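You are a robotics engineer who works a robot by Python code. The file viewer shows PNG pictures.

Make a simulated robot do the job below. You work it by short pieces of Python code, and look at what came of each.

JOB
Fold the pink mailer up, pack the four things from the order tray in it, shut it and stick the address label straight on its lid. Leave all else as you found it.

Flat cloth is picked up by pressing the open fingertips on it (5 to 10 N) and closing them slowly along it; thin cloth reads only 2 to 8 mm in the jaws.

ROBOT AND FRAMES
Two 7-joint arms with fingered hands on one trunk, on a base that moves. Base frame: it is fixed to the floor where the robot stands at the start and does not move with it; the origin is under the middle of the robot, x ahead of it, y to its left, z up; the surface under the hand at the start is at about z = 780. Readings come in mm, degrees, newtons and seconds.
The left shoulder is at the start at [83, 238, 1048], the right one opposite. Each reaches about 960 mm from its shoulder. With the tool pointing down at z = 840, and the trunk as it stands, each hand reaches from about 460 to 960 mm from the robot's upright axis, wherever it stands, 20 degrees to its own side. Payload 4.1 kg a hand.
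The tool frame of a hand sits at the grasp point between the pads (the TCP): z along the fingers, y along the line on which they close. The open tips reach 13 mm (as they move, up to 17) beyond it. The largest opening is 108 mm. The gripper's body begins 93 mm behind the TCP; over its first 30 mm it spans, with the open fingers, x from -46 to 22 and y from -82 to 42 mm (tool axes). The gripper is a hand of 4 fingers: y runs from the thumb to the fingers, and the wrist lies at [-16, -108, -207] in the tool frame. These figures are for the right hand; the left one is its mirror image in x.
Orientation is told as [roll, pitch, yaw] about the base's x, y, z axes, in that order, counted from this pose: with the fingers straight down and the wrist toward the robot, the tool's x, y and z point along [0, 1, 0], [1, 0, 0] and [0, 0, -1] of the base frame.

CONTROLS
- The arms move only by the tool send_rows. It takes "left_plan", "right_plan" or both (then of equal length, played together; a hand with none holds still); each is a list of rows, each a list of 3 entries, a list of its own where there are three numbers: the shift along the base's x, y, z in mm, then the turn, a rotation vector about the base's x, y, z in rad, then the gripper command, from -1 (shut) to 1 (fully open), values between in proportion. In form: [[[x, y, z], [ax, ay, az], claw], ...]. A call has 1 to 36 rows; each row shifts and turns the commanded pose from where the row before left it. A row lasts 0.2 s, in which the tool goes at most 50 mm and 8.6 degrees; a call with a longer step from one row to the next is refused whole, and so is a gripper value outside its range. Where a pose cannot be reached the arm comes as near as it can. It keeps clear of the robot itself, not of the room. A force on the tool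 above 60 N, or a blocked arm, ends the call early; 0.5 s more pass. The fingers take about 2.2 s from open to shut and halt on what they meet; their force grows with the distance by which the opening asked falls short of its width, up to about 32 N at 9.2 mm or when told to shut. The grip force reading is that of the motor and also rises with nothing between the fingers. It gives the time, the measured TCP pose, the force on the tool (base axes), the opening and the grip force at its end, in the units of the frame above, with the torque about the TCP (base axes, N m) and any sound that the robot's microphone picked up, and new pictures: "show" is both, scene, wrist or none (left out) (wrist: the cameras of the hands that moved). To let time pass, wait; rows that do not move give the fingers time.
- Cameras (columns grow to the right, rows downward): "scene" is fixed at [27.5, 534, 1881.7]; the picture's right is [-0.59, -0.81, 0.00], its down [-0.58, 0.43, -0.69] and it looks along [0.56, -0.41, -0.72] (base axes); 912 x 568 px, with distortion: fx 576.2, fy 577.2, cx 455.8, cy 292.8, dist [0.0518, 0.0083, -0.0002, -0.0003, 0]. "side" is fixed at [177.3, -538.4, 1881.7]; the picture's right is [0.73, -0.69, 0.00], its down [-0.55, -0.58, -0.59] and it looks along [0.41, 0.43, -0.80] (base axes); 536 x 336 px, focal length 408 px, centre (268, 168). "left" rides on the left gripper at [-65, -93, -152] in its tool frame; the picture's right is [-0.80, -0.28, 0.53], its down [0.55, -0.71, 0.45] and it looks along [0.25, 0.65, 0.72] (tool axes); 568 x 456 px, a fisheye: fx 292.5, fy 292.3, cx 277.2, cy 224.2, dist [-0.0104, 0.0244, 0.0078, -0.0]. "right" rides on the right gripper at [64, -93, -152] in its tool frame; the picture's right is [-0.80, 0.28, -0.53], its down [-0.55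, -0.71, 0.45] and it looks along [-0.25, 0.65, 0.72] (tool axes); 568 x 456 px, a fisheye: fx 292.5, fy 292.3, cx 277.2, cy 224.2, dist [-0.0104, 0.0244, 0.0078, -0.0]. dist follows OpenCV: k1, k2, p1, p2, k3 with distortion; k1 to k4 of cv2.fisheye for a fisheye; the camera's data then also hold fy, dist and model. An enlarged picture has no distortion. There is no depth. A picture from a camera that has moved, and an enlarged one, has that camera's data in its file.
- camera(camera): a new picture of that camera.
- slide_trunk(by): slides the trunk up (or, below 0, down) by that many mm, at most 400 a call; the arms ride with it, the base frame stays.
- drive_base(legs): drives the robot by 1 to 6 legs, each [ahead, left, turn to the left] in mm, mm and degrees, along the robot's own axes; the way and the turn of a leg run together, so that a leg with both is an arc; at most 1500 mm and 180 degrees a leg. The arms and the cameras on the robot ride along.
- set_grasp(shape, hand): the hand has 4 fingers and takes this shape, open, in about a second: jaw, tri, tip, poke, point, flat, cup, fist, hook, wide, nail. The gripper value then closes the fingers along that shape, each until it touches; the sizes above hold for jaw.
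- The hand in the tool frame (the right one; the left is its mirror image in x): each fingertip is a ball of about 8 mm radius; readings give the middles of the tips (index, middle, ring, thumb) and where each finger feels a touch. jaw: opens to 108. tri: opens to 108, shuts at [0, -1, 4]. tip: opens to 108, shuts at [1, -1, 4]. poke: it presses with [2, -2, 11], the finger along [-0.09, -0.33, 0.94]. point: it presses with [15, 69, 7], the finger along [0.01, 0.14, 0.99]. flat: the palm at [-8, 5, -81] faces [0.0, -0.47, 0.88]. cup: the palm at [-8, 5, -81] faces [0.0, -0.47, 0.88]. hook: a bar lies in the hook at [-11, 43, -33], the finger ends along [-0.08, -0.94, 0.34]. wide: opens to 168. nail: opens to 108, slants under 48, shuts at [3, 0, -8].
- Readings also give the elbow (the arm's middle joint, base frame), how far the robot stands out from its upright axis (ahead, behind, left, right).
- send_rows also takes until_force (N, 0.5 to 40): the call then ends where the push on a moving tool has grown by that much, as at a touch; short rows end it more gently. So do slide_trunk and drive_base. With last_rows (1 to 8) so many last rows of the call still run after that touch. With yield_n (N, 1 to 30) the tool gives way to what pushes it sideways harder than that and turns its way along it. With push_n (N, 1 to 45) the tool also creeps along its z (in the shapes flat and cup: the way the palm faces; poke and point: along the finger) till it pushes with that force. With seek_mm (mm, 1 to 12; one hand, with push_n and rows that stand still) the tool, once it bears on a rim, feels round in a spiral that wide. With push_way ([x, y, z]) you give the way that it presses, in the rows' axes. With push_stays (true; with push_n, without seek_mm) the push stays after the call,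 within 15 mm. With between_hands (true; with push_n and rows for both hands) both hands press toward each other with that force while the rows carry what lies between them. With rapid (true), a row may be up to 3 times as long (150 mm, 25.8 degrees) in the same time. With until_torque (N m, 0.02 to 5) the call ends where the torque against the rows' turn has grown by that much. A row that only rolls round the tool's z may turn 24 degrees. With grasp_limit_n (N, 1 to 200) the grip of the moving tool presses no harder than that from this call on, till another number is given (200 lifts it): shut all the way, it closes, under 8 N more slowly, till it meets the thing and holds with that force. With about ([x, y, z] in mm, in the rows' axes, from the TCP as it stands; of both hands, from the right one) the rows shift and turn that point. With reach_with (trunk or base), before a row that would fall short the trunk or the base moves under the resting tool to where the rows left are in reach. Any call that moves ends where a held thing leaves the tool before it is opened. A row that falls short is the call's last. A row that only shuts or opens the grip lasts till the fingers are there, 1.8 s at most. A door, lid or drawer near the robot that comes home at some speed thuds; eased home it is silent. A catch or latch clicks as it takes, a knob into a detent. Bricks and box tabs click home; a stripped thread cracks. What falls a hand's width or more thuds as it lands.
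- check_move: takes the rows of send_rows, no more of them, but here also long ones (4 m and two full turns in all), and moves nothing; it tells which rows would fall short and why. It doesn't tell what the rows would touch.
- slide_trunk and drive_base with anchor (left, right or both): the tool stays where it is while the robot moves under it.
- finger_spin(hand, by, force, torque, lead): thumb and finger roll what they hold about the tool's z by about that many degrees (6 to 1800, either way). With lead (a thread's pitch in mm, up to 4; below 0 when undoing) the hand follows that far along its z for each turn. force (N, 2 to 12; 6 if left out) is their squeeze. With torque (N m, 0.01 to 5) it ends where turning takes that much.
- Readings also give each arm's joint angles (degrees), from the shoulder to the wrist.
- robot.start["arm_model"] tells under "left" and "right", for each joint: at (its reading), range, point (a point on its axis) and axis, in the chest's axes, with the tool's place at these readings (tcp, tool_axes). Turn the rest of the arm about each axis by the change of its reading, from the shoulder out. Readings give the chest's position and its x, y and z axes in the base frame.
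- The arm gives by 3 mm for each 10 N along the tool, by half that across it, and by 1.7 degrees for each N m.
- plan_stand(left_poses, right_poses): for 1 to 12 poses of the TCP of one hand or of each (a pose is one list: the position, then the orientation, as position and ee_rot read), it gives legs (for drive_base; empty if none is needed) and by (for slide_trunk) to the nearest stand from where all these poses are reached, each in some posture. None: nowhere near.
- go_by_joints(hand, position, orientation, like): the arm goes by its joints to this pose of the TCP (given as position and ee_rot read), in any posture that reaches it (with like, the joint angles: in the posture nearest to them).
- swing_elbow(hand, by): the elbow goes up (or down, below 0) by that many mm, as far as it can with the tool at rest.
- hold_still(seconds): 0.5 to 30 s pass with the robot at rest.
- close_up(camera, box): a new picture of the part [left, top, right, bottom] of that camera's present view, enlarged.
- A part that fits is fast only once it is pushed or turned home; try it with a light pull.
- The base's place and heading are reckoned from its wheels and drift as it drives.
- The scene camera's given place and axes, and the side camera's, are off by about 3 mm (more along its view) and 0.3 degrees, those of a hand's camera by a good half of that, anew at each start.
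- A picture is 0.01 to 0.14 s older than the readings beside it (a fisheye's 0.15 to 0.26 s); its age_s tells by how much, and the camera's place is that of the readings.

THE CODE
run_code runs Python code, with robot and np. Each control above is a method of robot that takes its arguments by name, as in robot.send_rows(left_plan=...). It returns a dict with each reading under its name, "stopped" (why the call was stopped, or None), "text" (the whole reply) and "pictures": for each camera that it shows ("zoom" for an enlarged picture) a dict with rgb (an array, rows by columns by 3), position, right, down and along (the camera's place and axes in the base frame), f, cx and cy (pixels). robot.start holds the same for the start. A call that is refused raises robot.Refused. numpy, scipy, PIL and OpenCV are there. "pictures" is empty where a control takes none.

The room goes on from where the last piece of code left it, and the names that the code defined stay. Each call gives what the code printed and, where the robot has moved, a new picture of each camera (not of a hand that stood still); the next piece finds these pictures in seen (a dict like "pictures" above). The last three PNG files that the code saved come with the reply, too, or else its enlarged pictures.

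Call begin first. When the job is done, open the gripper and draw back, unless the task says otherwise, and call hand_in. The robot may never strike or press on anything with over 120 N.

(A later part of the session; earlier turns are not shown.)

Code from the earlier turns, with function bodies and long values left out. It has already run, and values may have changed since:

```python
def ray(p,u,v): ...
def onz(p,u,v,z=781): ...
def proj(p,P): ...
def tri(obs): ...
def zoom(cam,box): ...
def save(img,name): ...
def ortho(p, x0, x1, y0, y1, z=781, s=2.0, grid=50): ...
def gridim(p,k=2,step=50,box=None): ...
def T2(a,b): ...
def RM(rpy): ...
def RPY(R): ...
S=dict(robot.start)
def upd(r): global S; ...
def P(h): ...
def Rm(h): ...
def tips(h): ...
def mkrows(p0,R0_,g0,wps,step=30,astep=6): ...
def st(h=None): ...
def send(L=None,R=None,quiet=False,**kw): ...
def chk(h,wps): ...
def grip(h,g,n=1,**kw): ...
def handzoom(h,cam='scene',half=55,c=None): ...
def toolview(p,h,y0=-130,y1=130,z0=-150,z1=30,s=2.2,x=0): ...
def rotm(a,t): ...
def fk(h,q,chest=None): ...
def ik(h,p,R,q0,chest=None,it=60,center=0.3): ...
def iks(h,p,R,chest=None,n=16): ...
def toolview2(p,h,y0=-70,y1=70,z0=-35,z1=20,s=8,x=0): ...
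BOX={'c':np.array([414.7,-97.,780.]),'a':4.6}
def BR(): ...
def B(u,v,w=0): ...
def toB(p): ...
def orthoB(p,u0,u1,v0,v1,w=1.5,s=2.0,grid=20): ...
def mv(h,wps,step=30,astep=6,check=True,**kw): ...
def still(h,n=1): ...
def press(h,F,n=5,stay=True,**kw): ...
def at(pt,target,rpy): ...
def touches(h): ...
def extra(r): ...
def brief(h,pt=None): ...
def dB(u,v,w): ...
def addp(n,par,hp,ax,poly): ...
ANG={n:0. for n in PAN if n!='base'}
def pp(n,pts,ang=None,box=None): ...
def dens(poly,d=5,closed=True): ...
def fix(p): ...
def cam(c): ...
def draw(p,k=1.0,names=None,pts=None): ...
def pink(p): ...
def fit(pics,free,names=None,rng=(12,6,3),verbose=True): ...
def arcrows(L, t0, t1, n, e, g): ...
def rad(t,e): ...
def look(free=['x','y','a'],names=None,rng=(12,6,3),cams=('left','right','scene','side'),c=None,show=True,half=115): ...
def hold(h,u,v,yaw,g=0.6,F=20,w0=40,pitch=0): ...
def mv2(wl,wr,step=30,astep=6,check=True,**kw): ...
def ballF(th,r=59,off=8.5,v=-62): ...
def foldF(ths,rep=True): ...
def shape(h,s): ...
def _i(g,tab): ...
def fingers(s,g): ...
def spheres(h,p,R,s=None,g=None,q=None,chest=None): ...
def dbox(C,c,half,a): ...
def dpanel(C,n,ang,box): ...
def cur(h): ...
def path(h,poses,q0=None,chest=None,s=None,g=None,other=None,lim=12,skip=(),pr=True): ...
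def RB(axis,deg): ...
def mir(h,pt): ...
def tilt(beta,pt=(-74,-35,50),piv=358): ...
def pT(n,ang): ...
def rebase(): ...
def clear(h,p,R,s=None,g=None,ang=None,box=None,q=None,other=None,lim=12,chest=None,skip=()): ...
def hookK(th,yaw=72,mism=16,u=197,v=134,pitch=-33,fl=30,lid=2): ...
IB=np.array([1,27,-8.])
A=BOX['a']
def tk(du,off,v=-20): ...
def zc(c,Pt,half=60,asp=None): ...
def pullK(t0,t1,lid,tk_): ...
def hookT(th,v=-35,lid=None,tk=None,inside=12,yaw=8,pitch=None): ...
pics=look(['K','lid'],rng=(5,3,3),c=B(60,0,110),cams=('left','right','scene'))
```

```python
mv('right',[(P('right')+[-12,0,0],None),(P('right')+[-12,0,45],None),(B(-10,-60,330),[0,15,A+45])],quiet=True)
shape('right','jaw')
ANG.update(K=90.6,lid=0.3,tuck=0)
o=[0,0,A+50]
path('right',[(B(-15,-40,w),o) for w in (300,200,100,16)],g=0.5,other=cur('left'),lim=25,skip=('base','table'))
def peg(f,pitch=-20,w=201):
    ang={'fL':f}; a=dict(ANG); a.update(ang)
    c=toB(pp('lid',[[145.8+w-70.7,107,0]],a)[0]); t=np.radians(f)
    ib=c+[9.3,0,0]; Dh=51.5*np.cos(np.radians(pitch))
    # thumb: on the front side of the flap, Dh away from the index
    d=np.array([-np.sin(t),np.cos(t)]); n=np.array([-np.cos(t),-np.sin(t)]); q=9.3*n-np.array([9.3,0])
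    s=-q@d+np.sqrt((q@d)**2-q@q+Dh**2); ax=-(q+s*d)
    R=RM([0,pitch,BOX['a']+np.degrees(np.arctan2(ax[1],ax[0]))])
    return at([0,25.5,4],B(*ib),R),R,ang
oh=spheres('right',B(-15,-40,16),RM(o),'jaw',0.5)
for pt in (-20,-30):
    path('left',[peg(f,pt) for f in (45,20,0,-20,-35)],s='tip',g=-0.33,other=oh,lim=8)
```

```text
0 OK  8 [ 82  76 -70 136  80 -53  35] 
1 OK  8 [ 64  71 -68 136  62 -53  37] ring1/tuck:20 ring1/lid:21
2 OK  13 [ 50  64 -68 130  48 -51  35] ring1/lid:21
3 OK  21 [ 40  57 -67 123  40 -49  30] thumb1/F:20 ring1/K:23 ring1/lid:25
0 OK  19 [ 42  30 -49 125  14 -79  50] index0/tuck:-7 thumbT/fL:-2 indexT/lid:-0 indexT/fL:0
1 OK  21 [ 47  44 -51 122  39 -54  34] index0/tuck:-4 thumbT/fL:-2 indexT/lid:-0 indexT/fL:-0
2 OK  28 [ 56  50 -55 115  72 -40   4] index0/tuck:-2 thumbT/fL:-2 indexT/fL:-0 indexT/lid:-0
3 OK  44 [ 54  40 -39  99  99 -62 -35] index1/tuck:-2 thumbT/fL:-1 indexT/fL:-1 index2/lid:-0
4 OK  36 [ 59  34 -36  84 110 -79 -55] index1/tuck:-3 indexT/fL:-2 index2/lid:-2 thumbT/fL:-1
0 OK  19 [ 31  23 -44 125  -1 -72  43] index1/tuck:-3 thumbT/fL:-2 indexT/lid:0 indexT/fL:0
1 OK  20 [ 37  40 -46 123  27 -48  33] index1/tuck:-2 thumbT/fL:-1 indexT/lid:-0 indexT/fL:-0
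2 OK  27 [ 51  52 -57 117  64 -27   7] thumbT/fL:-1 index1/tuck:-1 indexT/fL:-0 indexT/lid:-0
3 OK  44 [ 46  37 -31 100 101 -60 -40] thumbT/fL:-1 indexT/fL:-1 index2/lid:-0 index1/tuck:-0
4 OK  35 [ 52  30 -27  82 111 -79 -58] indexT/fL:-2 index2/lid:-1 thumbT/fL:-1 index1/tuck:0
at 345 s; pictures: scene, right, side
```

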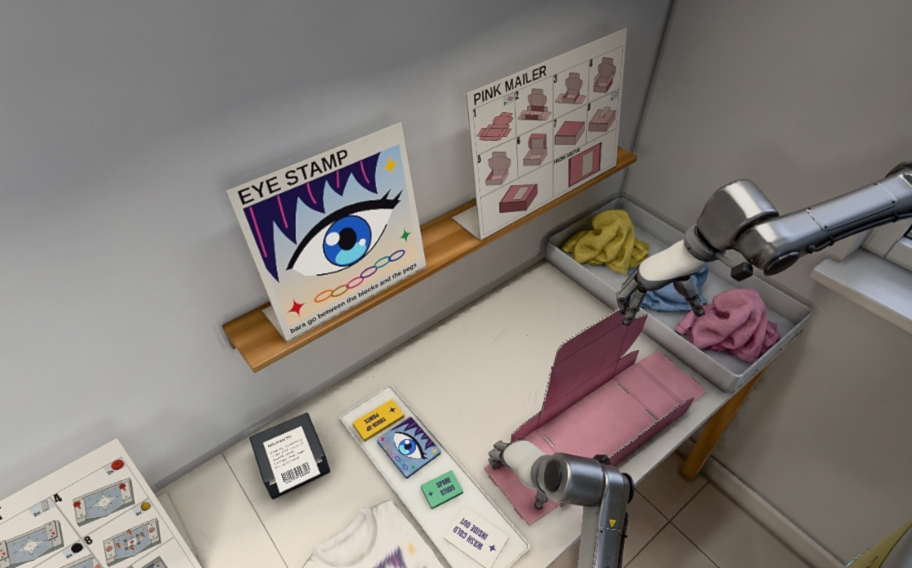

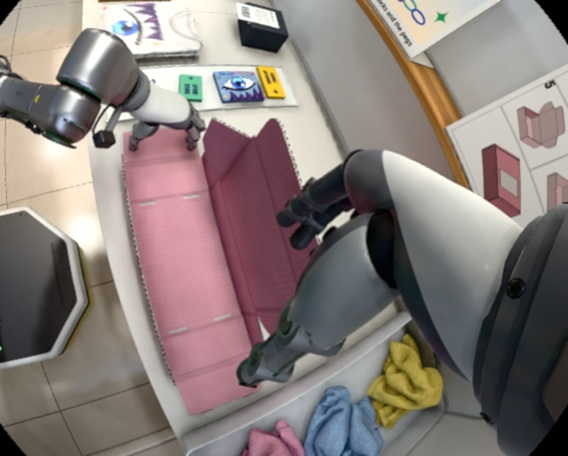

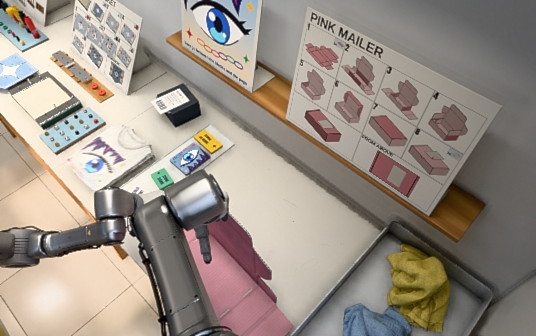

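```python
mv('right',[(B(-15,-40,250),o,0.5)],quiet=True); grip('right',0.5,n=2,quiet=True)
hold('right',-15,-40,50,0.5,20,w0=60)
mv('left',[(P('left')+[0,0,60],None),(B(-20,230,260),[0,-20,A-30])],quiet=True)
shape('left','tip'); grip('left',-0.15,n=3,quiet=True)
pics=look(['x','y','a','K','lid','fL','F'],rng=(6,4,3),c=B(60,0,110),show=False); A=BOX['a']
p0,R_,_=peg(46,-30)
up=np.array(dB(3,25,45))
path('left',[(p0+up*k,R_) for k in (1.5,1,0.5,0.2,0)],other=cur('right'),lim=8)
mv('left',[(p0+up*1.5,R_)],quiet=True)
mv('left',[(p0+dB(1,0,0),R_)],step=6,until_force=1.5); brief('left')
save(np.hstack([zc('left',B(60,125,190),70)['rgb'],zc('right',B(60,125,190),70)['rgb']]),'a.png')
save(zc('scene',B(60,125,190),50)['rgb'],'b.png');save(zc('side',B(60,125,190),40)['rgb'],'c.png')
```

```text
>> stopped in row 5 (right hand): the force on the tool changed by as much as was asked; the commanded pose now lies on the row's line, as far along as the tool got
R B [-14.2 -39.4  16.2] F [-1.6 -1.2 20.2] touch [[7.9, 7.0, 4.7], [23.9, -11.4, 5.2], None, [-47.6, -84.3, 4.9]] w 80.1
fit {'x': 370.1, 'y': -105.4, 'a': -0.7, 'K': 90.4, 'lid': 0.9, 'fL': 37.9, 'F': 87.2} n 696 med 0.84
0 OK  13 [ 36  26 -36 130   9 -80  40] 
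1 OK  15 [ 39  32 -46 129   6 -75  51] 
2 OK  17 [ 39  33 -51 127   2 -72  55] thumbT/fL:-4
3 OK  18 [ 39  33 -53 126   0 -71  57] index0/tuck:0 thumbT/fL:1 indexT/lid:5 indexT/fL:5
4 OK  19 [ 39  33 -55 125  -1 -70  58] index0/tuck:-4 indexT/lid:4 indexT/fL:4 thumbT/fL:5
   >> stopped in row 9 (left hand): the force on the tool changed by as much as was asked; the commanded pose now lies on the row's line, as far along as the tool got
L p [ 436.3   28.7 1003.2] r [  0.  -30.1 -23.8] F [-0.7  0.8  0.4] w 45.9 gf 0.1 j [ 28  12 -32 127   1 -79  27] el [105 286 880]
L B [ 64.5 134.9 223.2] F [-0.7  0.8  0.4] touch None w 45.9
at 363 s; pictures: scene, right, left, side, a.png, b.png, c.png
```

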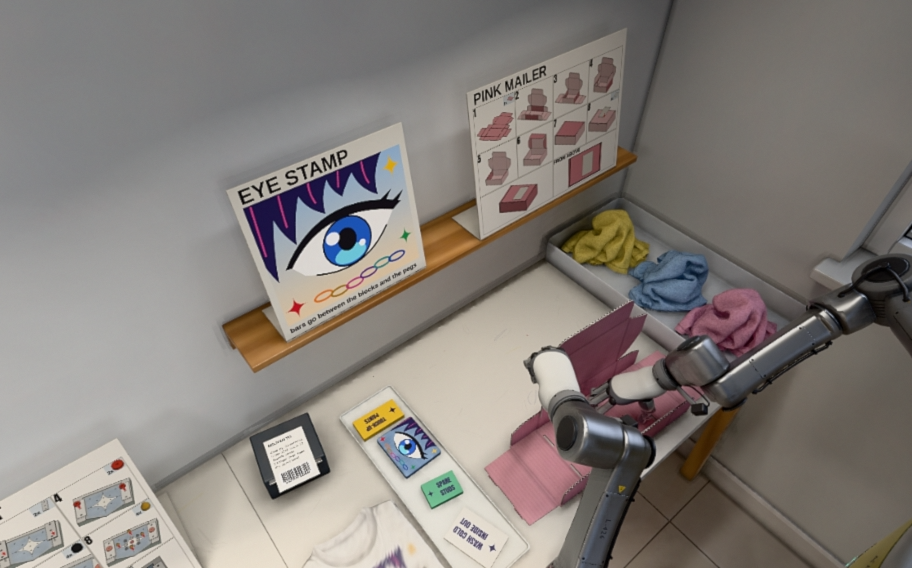

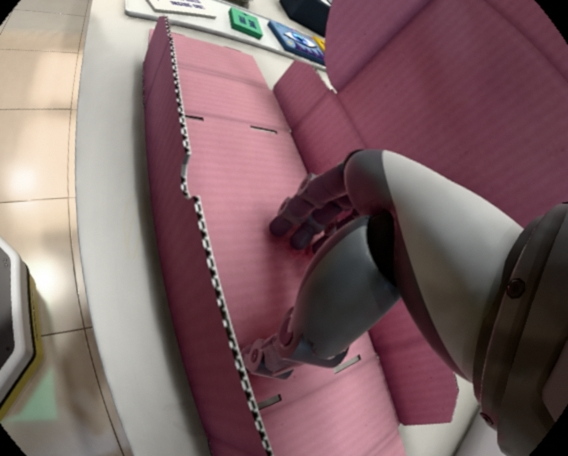

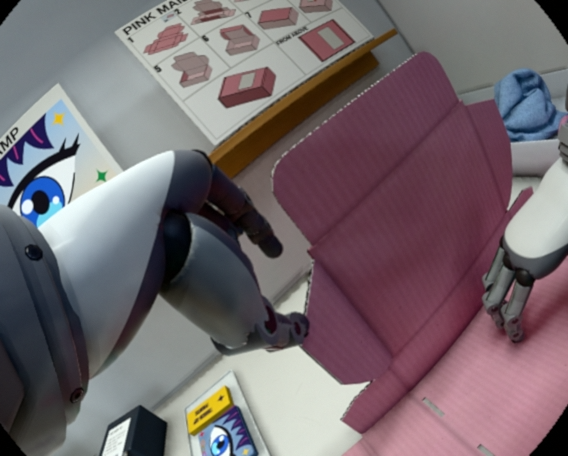

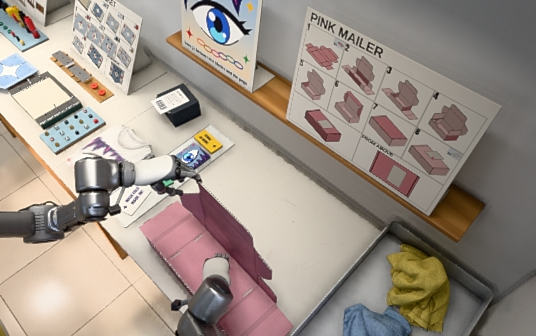

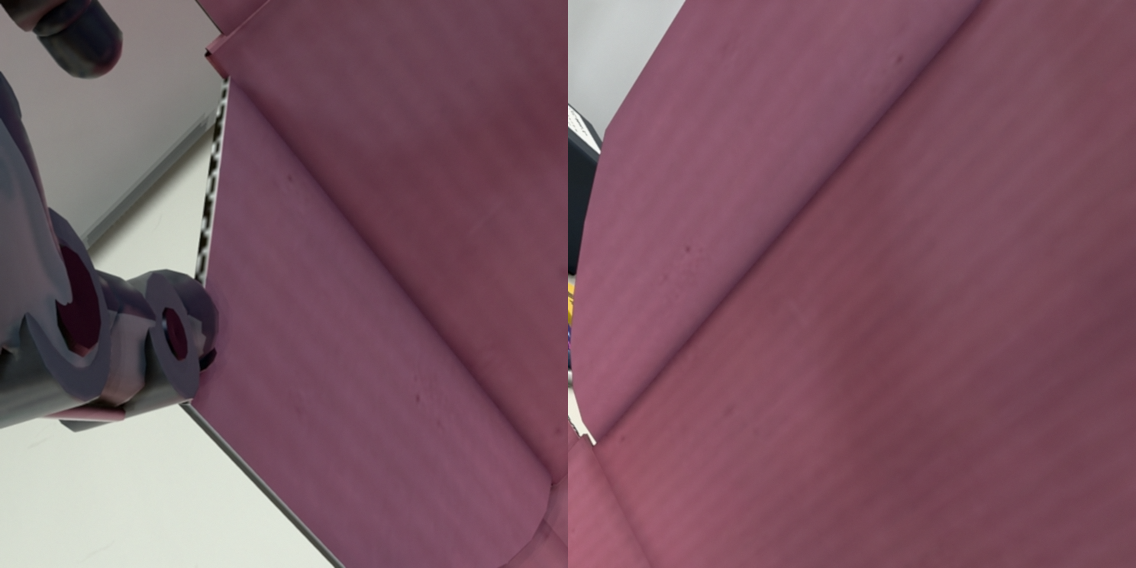

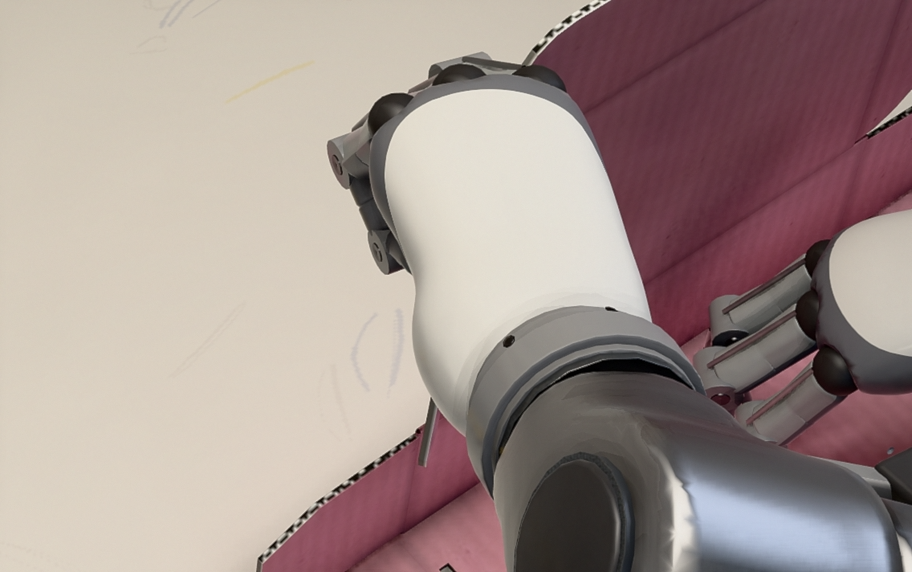

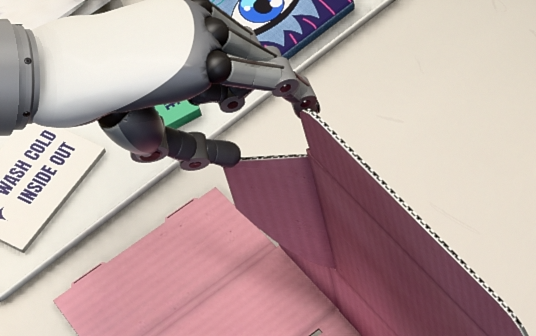

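```python
pp0=p0+dB(0,3,0)
wp=[(P('left')+[0,0,12],R_,0.1),(pp0+[0,0,45],R_),(pp0+[0,0,25],R_),(pp0+[0,0,10],R_),(pp0,R_)]
path('left',wp,g=0.1,other=cur('right'),lim=8)
mv('left',wp[:2],step=10,quiet=True); grip('left',0.1,n=2,quiet=True)
mv('left',wp[2:],step=6,until_force=2); brief('left')
save(zc('left',B(60,125,190),90)['rgb'],'a.png');save(zc('side',B(60,125,190),40)['rgb'],'c.png')
```

```text
Traceback (most recent call last):
  File "code55", line 4, in <module>
    path('left',wp,g=0.1,other=cur('right'),lim=8)
    ~~~~^^^^^^^^^^^^^^^^^^^^^^^^^^^^^^^^^^^^^^^^^^
  File "code33", line 72, in path
    if pr: print(k,'OK ' if e<3 else f'FAR{e:.0f}',int(m),np.round(q).astype(int),clear(h,np.array(ps[0]),R,s,g,ps[2] if len(ps)>2 else None,q=q,other=other,lim=lim,chest=chest,skip=skip))
                                                                                  ~~~~~^^^^^^^^^^^^^^^^^^^^^^^^^^^^^^^^^^^^^^^^^^^^^^^^^^^^^^^^^^^^^^^^^^^^^^^^^^^^^^^^^^^^^^^^^^^^^^^^^^^^
  File "code40", line 4, in clear
    N,C,r=spheres(h,p,R,s,g,q,chest); a=dict(ANG); a.update(ang or {}); box=box or BOX; res=[]
                                                   ~~~~~~~~^^^^^^^^^^^
TypeError: 'float' object is not iterable
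at 363 s; pictures: none, as the robot has not moved
```

```python
def path(h,poses,q0=None,chest=None,s=None,g=None,other=None,lim=12,skip=(),pr=True):
    q=np.array(S[h+'_joint angles'] if q0 is None else q0,float); worst=99
    for k,ps in enumerate(poses):
        R=RM(ps[1]) if np.ndim(ps[1])==1 else ps[1]
        q,e,m,_=ik(h,np.array(ps[0]),R,q,chest); worst=min(worst,m if e<3 else -e)
        if pr: print(k,'OK ' if e<3 else f'FAR{e:.0f}',int(m),np.round(q).astype(int),clear(h,np.array(ps[0]),R,s,g,ps[2] if len(ps)>2 and isinstance(ps[2],dict) else None,q=q,other=other,lim=lim,chest=chest,skip=skip))
    return worst
path('left',wp,g=0.1,other=cur('right'),lim=8)
mv('left',wp[:2],step=10,quiet=True); grip('left',0.1,n=2,quiet=True)
mv('left',wp[2:],step=6,until_force=2); brief('left')
save(zc('left',B(60,125,190),90)['rgb'],'a.png');save(zc('side',B(60,125,190),40)['rgb'],'c.png')
```

```text
0 OK  16 [ 36  26 -42 128   5 -77  44] 
1 OK  15 [ 41  31 -49 128   4 -76  53] index1/tuck:8
2 OK  17 [ 41  33 -52 127   2 -73  57] index1/tuck:3 thumbT/fL:4
3 OK  18 [ 40  34 -54 126   0 -71  58] index0/tuck:-2 thumbT/fL:5
4 OK  18 [ 39  34 -55 125  -1 -70  59] index0/tuck:-2 thumbT/fL:5
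L p [432.6  11.9 971.9] r [ -0.3 -30.  -23.8] F [-0.7  1.1 -0.1] w 61.6 gf 3.6 j [ 26  12 -36 124  -2 -74  30] el [ 85 289 869]
L B [ 61.  118.1 191.9] F [-0.7  1.1 -0.1] touch [[60.9, 102.3, 261.0], None, None, None] w 61.6
at 367 s; pictures: scene, left, side, a.png, c.png
```

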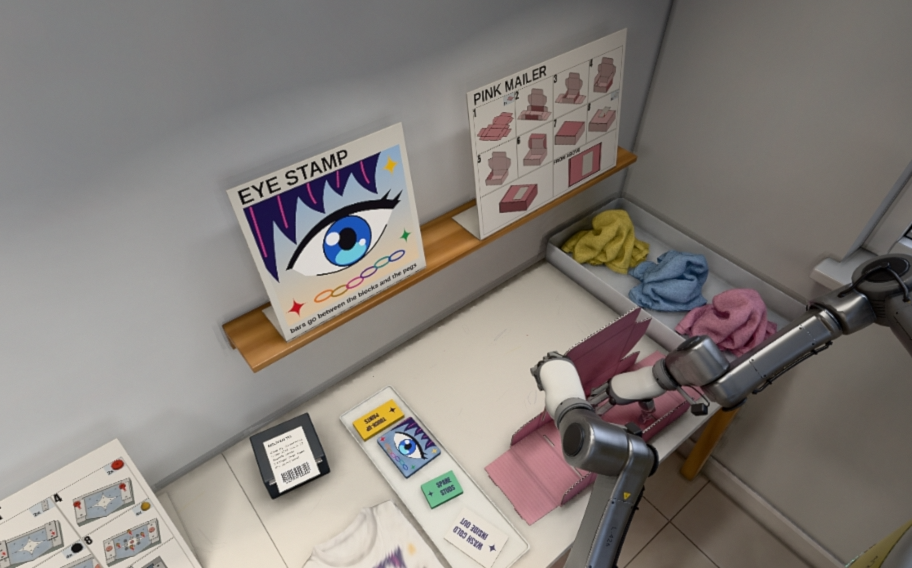

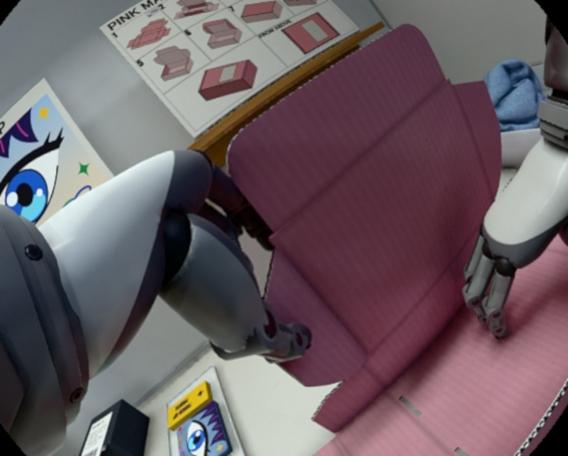

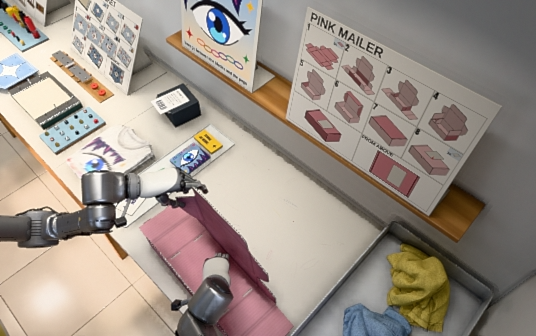

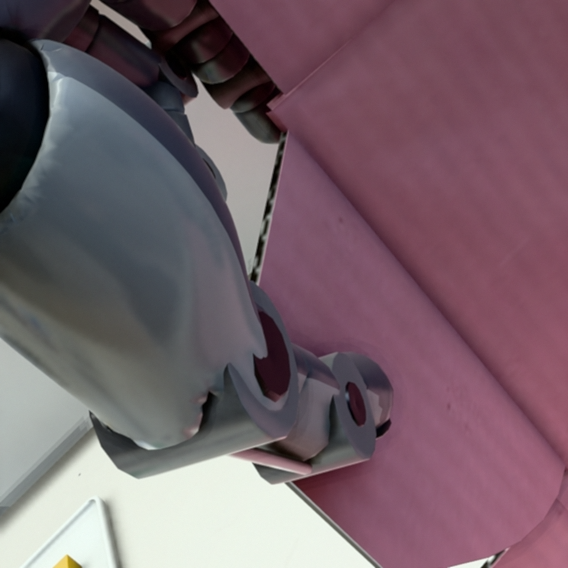

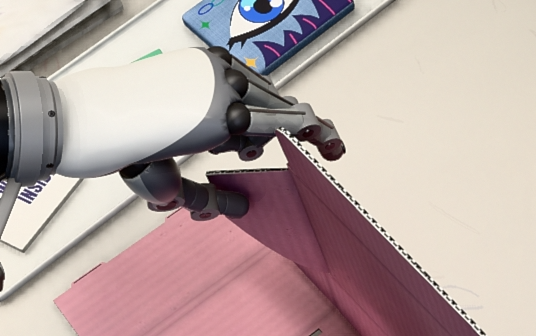

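```python
ANG.update(K=90.4,lid=0.9)
mv('left',[peg(40,-30)[:2]+(-0.1,2),peg(30,-30)[:2]+(-0.33,3),peg(20,-30)[:2]+(-0.33,2),(None,None,None,2)],check=False,quiet=True); brief('left')
mv('left',[peg(f,-30)[:2]+(None,2) for f in (10,0,-10,-20,-27)]+[(None,None,None,2)],check=False,quiet=True); brief('left')
ANG['fL']=-25
pics=look(['K','lid','fL'],rng=(8,4,3),c=B(60,60,130),half=90)
```

```text
L B [ 64.9 126.  192.2] F [-1.1  0.3 -0.2] touch None w 36.5
L B [ 83.8 129.4 191. ] F [-0.2  0.7  0.5] touch [[76.8, 109.9, 206.2], None, None, [93.2, 144.1, 177.6]] w 33.8
fit {'K': 92.3, 'lid': 0.0, 'fL': -31.3} n 700 med 0.54
at 372 s; pictures: scene, left, side, a.png, b.png, c.png
```

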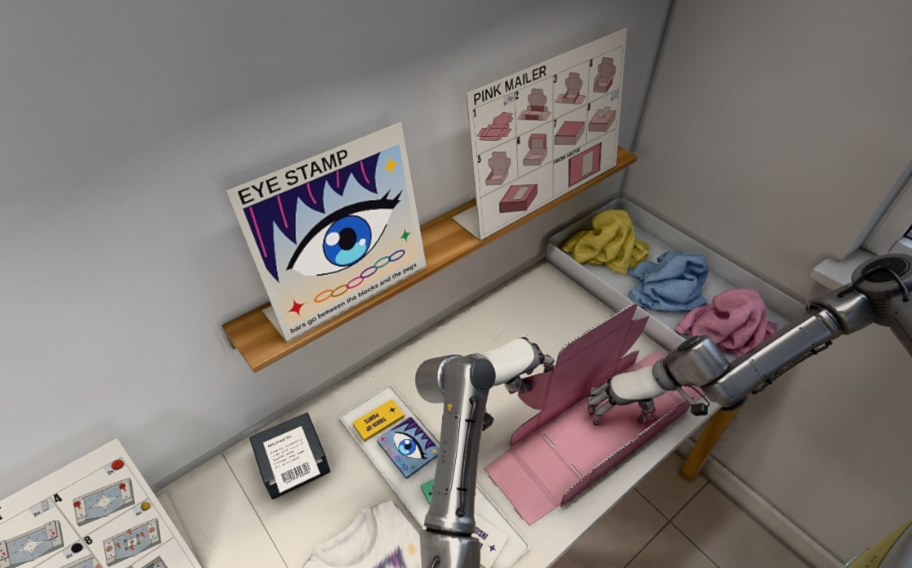

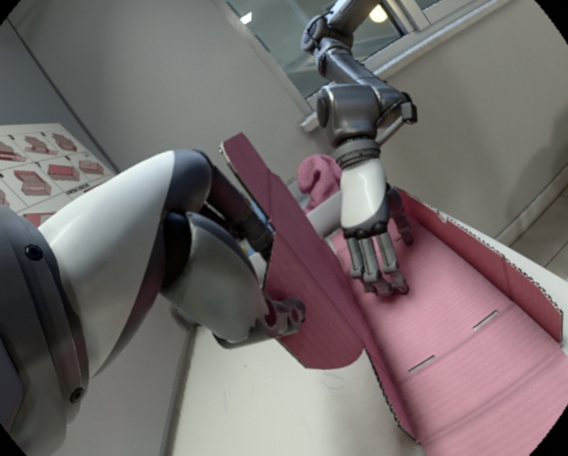

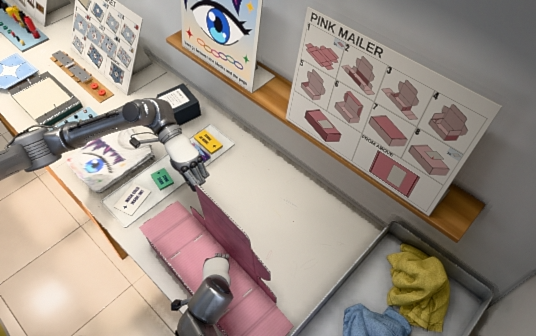

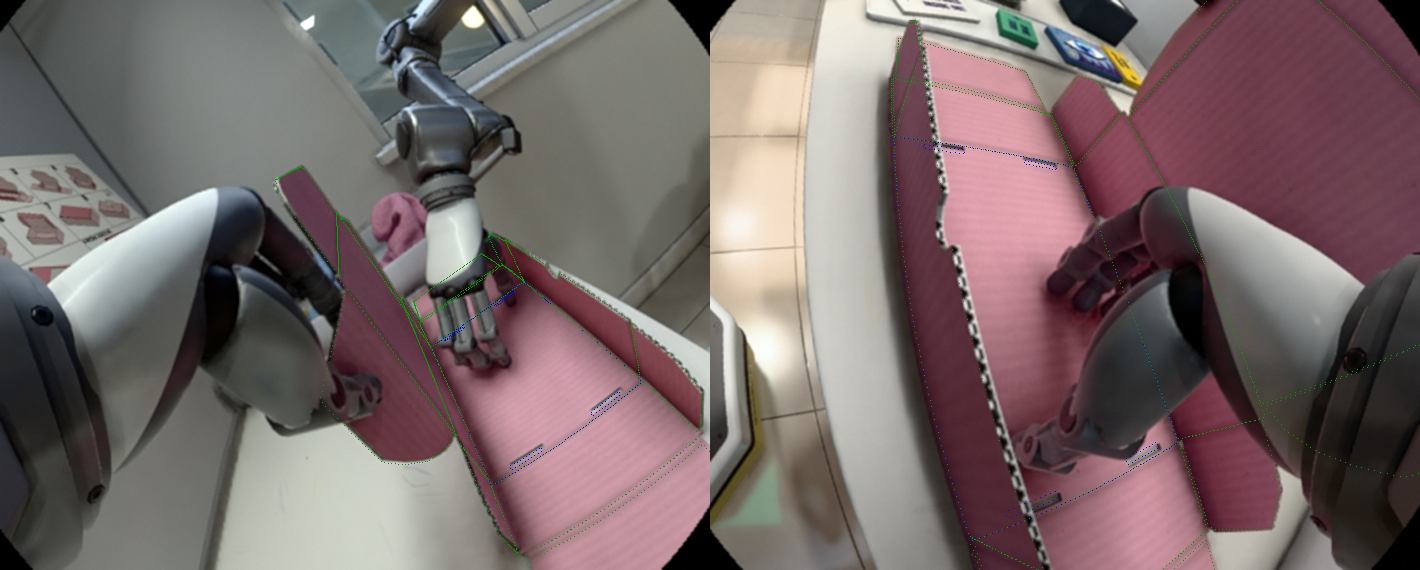

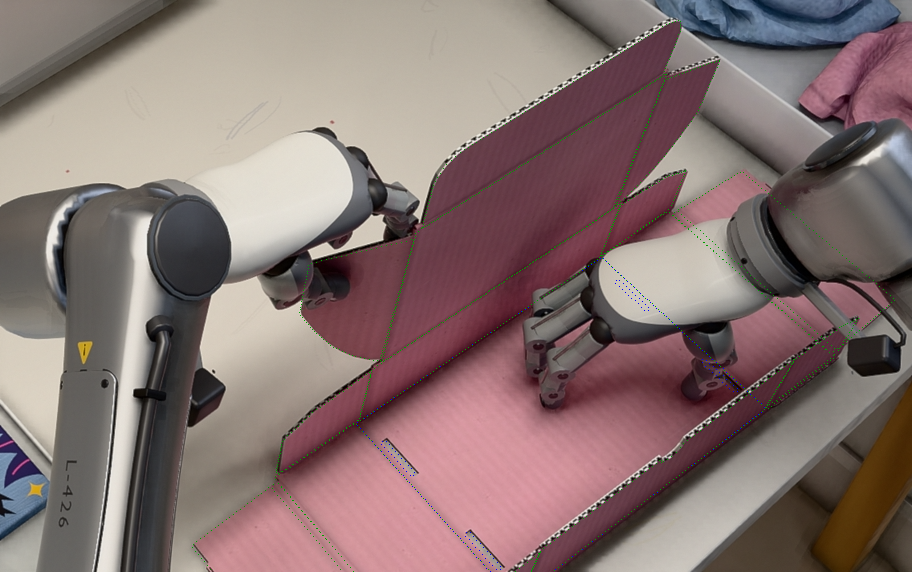

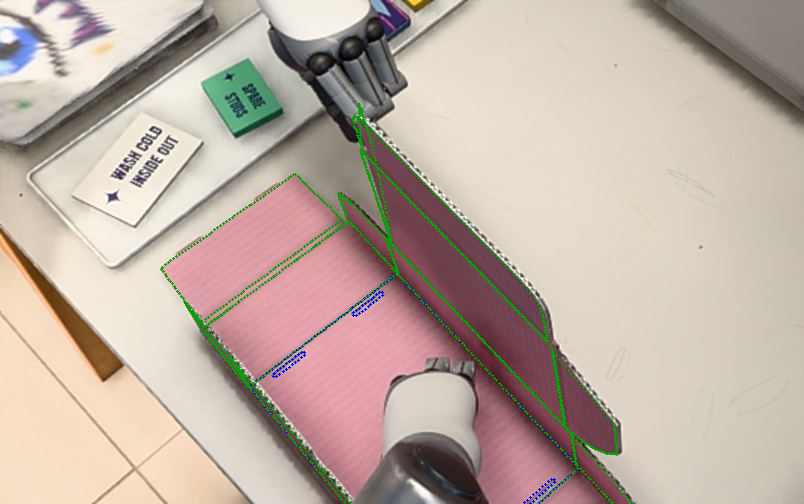

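```python
ANG.update(K=90.4,lid=0.0)
mv('left',[(peg(f,-30)[0]+dB(2,0,0),peg(f,-30)[1],None,2) for f in (-18,-8,2,12,20)]+[(None,None,None,2)],check=False,quiet=True); brief('left')
ANG['fL']=0
pics=look(['K','lid','fL'],rng=(14,8,4,3),c=B(60,60,130),half=90,cams=('left','scene','side'))
```

```text
L B [ 67.1 124.7 191.1] F [-0.3 -0.8 -0.1] touch None w 38.7
fit {'K': 91.3, 'lid': 0.5, 'fL': -9.4} n 607 med 0.52
at 375 s; pictures: scene, left, side, a.png, b.png, c.png
```

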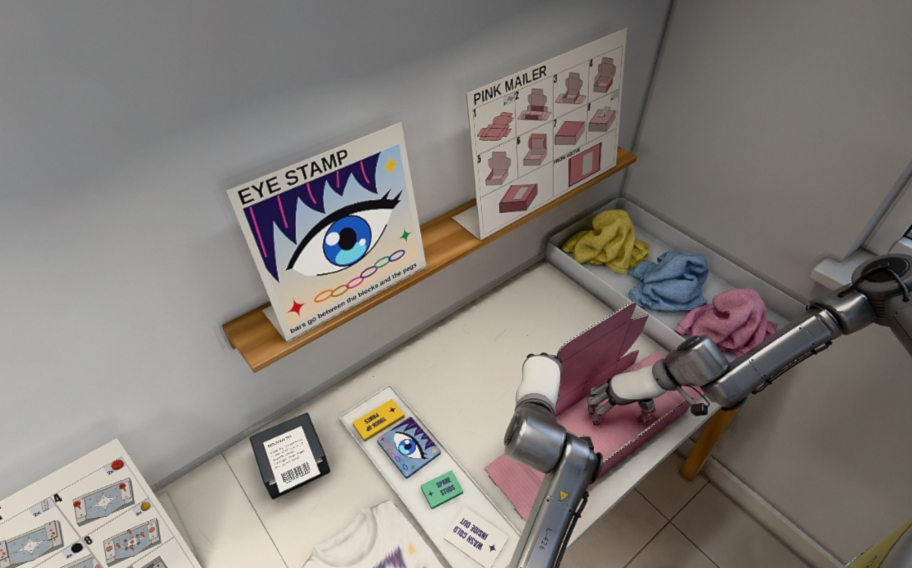

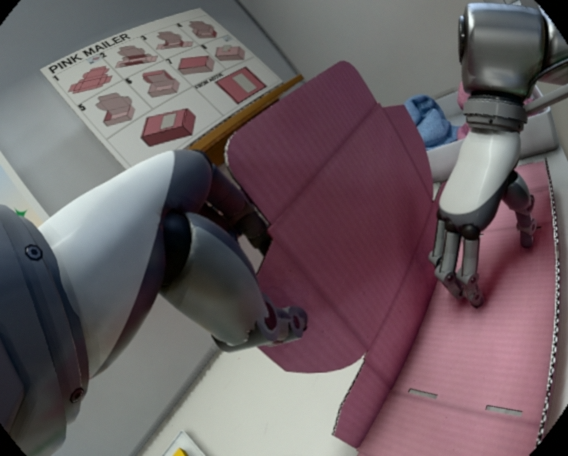

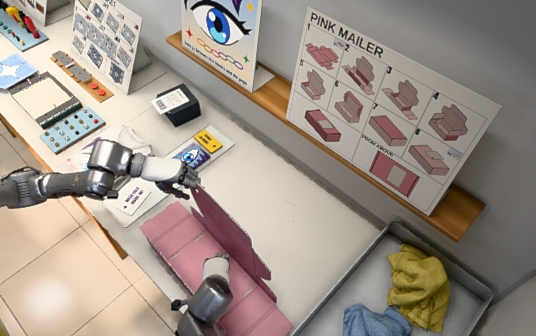

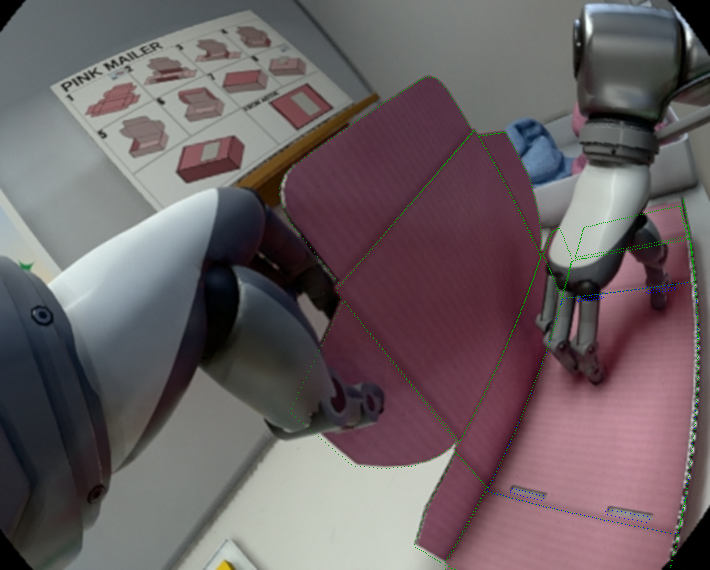

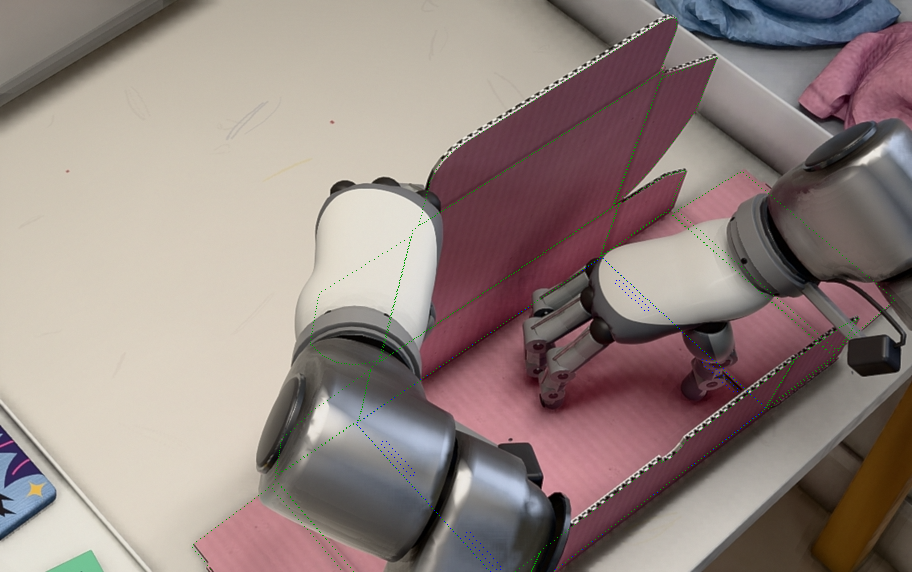

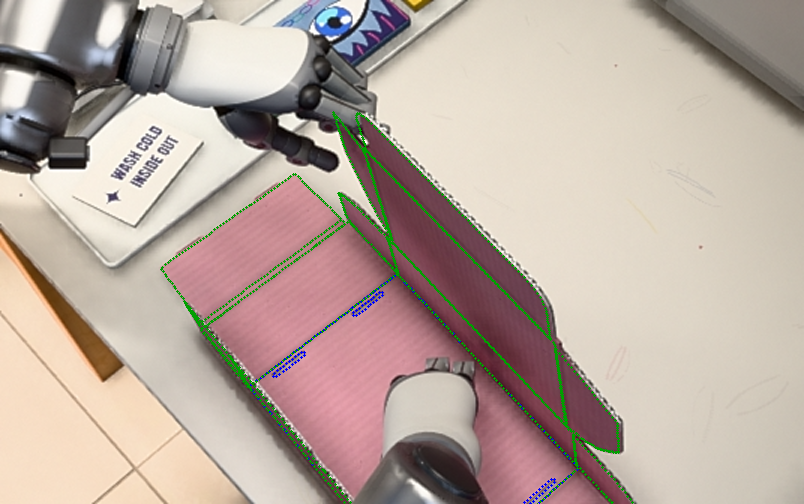

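```python
p1,R1,_=peg(5,-30)
mv('left',[(p1+dB(2,0,0),R1,-0.15,3),(p1+dB(4,10,25),R1),(p1+dB(4,50,55),R1),(B(0,240,220),[0,0,A-50])],step=15,quiet=True,check=False)
shape('left','point')
pics=look(['x','y','a','K','lid','fL','F','eFL','eKL','eFR','eKR'],rng=(6,4,3),c=B(0,0,60),half=100); A=BOX['a']
print(S['left_fingertips'])
PT={'left':np.array([-14.5,67.,2.]),'right':np.array([14.,66.,3.])}
def earp(h,n,th,r=57,hh=46,off=9.5,yaw=None,pitch=8):
    s=1 if n[2]=='L' else -1; t=-1 if n[1]=='F' else 1
    ang={n:th}; a=dict(ANG); a.update(ang)
    ball=pp(n,[[t*(76.3+hh),s*(114.5+r),-off]],a)[0]
    R=RM([0,pitch,BOX['a']-s*yaw]); return at(PT[h],ball,R),R,ang
for n,yaw in (('eFL',50),('eKL',55)):
    print(n); path('left',[earp('left',n,t,yaw=yaw) for t in (-8,20,50,80,105,130)],s='point',other=cur('right'),lim=14)
```

```text
fit {'x': 369.7, 'y': -107.2, 'a': -0.9, 'K': 89.7, 'lid': 2.9, 'fL': -6.0, 'F': 87.7, 'eFL': -1.1, 'eKL': 1.6, 'eFR': -0.2, 'eKR': 0.3} n 829 med 0.62
[[-14.6, 71.2, -2.2], [11.4, -9.4, -55.0], [28.4, -11.2, -61.1], [-11.6, 37.2, -29.2]]
eFL
0 OK  2 [ 39  58 -68 141  37 -68  40] indexT/eFL:1
1 OK  6 [ 45  59 -71 137  41 -64  40] indexT/eFL:1
2 OK  10 [ 49  56 -72 133  43 -63  39] indexT/eFL:2
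3 OK  14 [ 52  52 -73 130  44 -63  40] indexT/eFL:2
4 OK  16 [ 54  49 -75 128  44 -64  43] indexT/eFL:1
5 OK  16 [ 55  46 -77 128  42 -66  46] indexT/eFL:1
eKL
0 OK  37 [ 52  48 -61 107  63 -61  11] index2/eKL:-3 index0/fL:12
1 OK  31 [ 53  51 -65 113  61 -59  16] index2/eKL:1
2 OK  26 [ 52  52 -67 118  57 -59  21] indexT/eKL:1
3 OK  23 [ 53  50 -69 120  54 -60  26] indexT/eKL:2
4 OK  24 [ 55  47 -71 120  52 -61  30] indexT/eKL:2
5 OK  26 [ 57  44 -72 117  52 -61  31] indexT/eKL:1
at 381 s; pictures: scene, left, side, a.png, b.png, c.png
```

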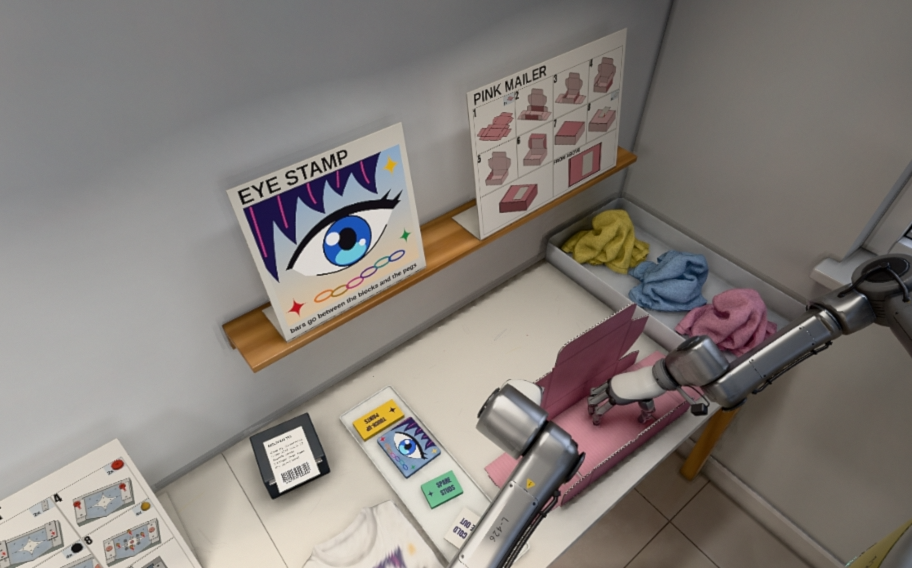

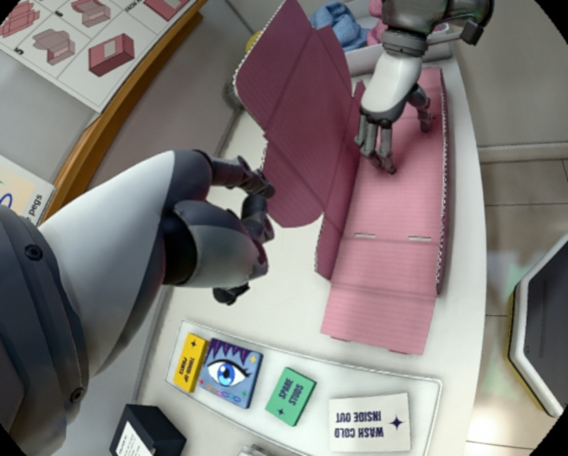

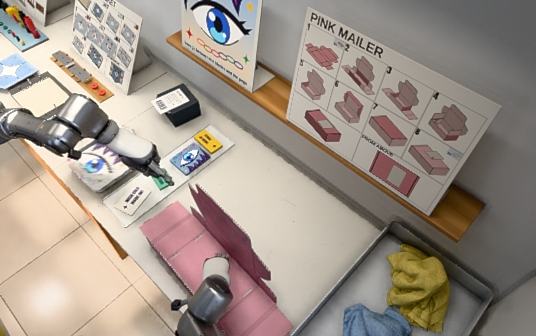

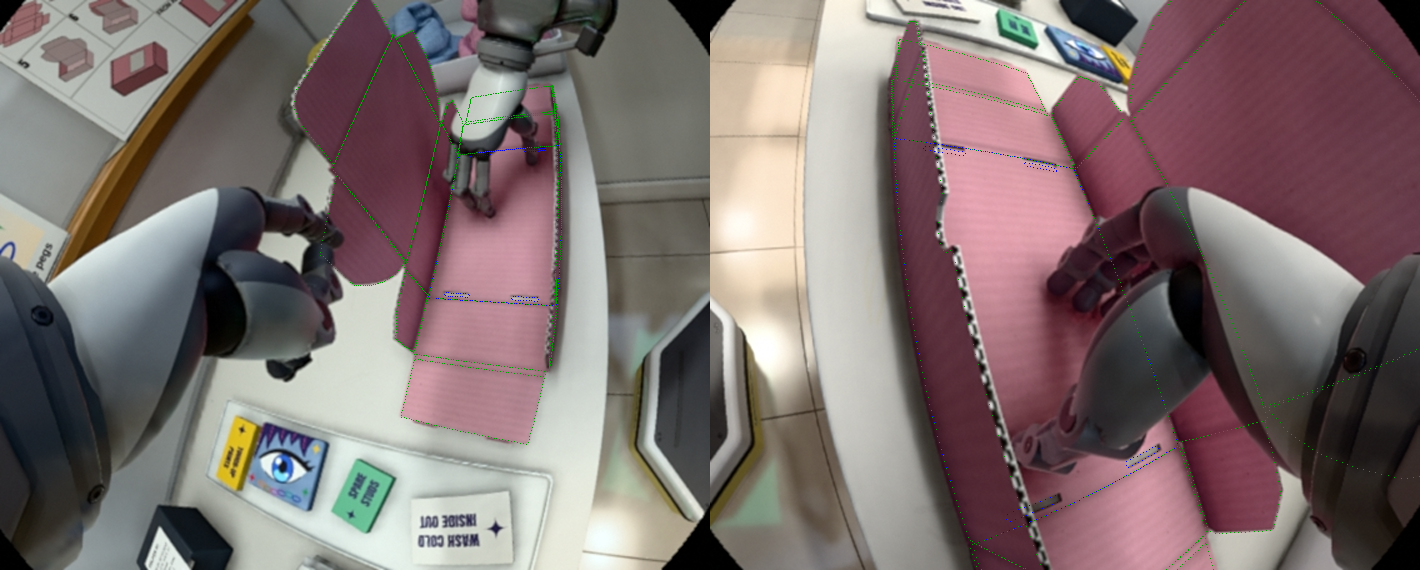

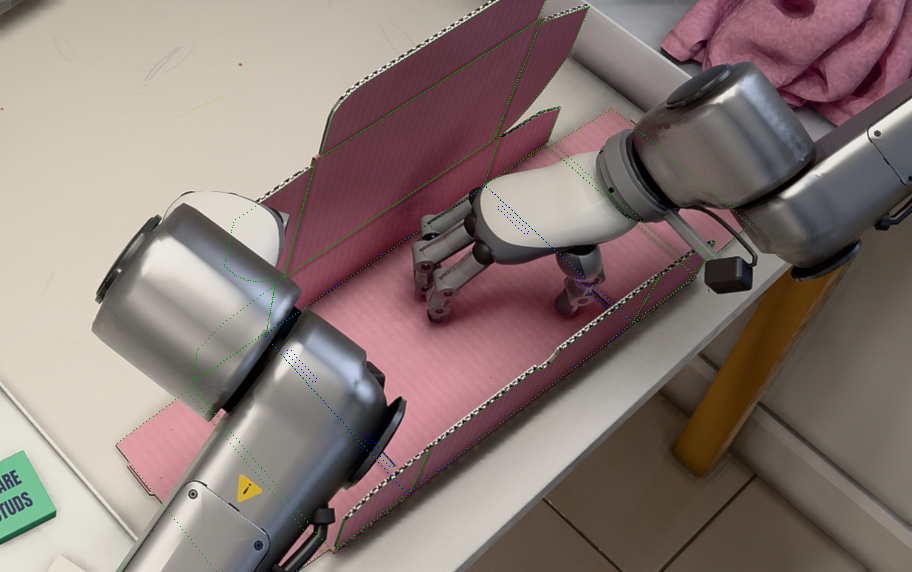

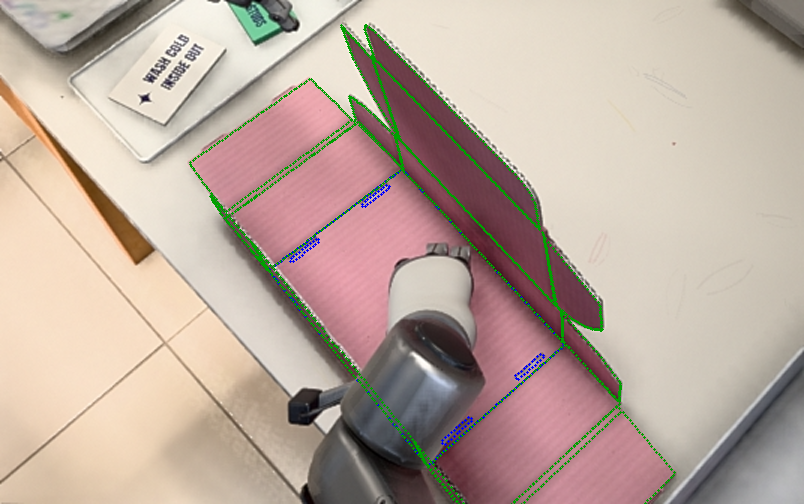

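```python
for k in ('eFL','eKL','eFR','eKR'): ANG[k]=0.
def earfold(h,n,t0,t1,yaw,step=7,**kw):
    m=max(1,int(np.ceil(abs(t1-t0)/step)))
    mv(h,[earp(h,n,t0+(t1-t0)*k/m,yaw=yaw,**kw)[:2]+(None,1) for k in range(1,m+1)]+[(None,None,None,2)],quiet=True,check=False); brief(h,PT[h])
p,R_,_=earp('left','eFL',-10,yaw=70)
mv('left',[(p+[0,0,60],R_),(None,None,None,3)],quiet=True); print(S['left_fingertips'][0]); PT['left']=np.array(S['left_fingertips'][0])
p,R_,_=earp('left','eFL',-10,yaw=70)
mv('left',[(p,R_)],step=12,quiet=True)
earfold('left','eFL',-10,45,70); earfold('left','eFL',45,90,70); earfold('left','eFL',90,122,70)
ANG['eFL']=122; look(['eFL','F'],names=['eFL','F','eFR'],rng=(10,5,3),c=B(-40,90,40),half=60,show=False)
earfold('left','eFL',122,70,70)
ANG['eFL']=90; pics=look(['eFL','F'],names=['eFL','F','eFR'],rng=(16,8,4,3),c=B(-40,90,40),half=60)
```

```text
[-14.3, 68.4, 0.0]
L B [-47.4 164.   49.8] F [-7.4  5.   3.4] touch [[-44.6, 166.7, 41.4], None, None, None] w 103.8
L B [-22.2 126.6  48.9] F [-6.   6.1  1.7] touch [[-18.5, 125.9, 41.2], None, None, None] w 103.8
L B [-24.3  87.   49.6] F [-6.7  0.5  2.1] touch [[-19.0, 66.5, 49.7], None, None, None] w 0.1
fit {'eFL': 116.3, 'F': 89.8} n 24 med 1.01
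L B [-22.1 144.   47. ] F [ 0.7 -0.4 -0.3] touch None w 103.9
fit {'eFL': 96.0, 'F': 87.9} n 19 med 0.97
at 393 s; pictures: scene, left, side, a.png, b.png, c.png
```

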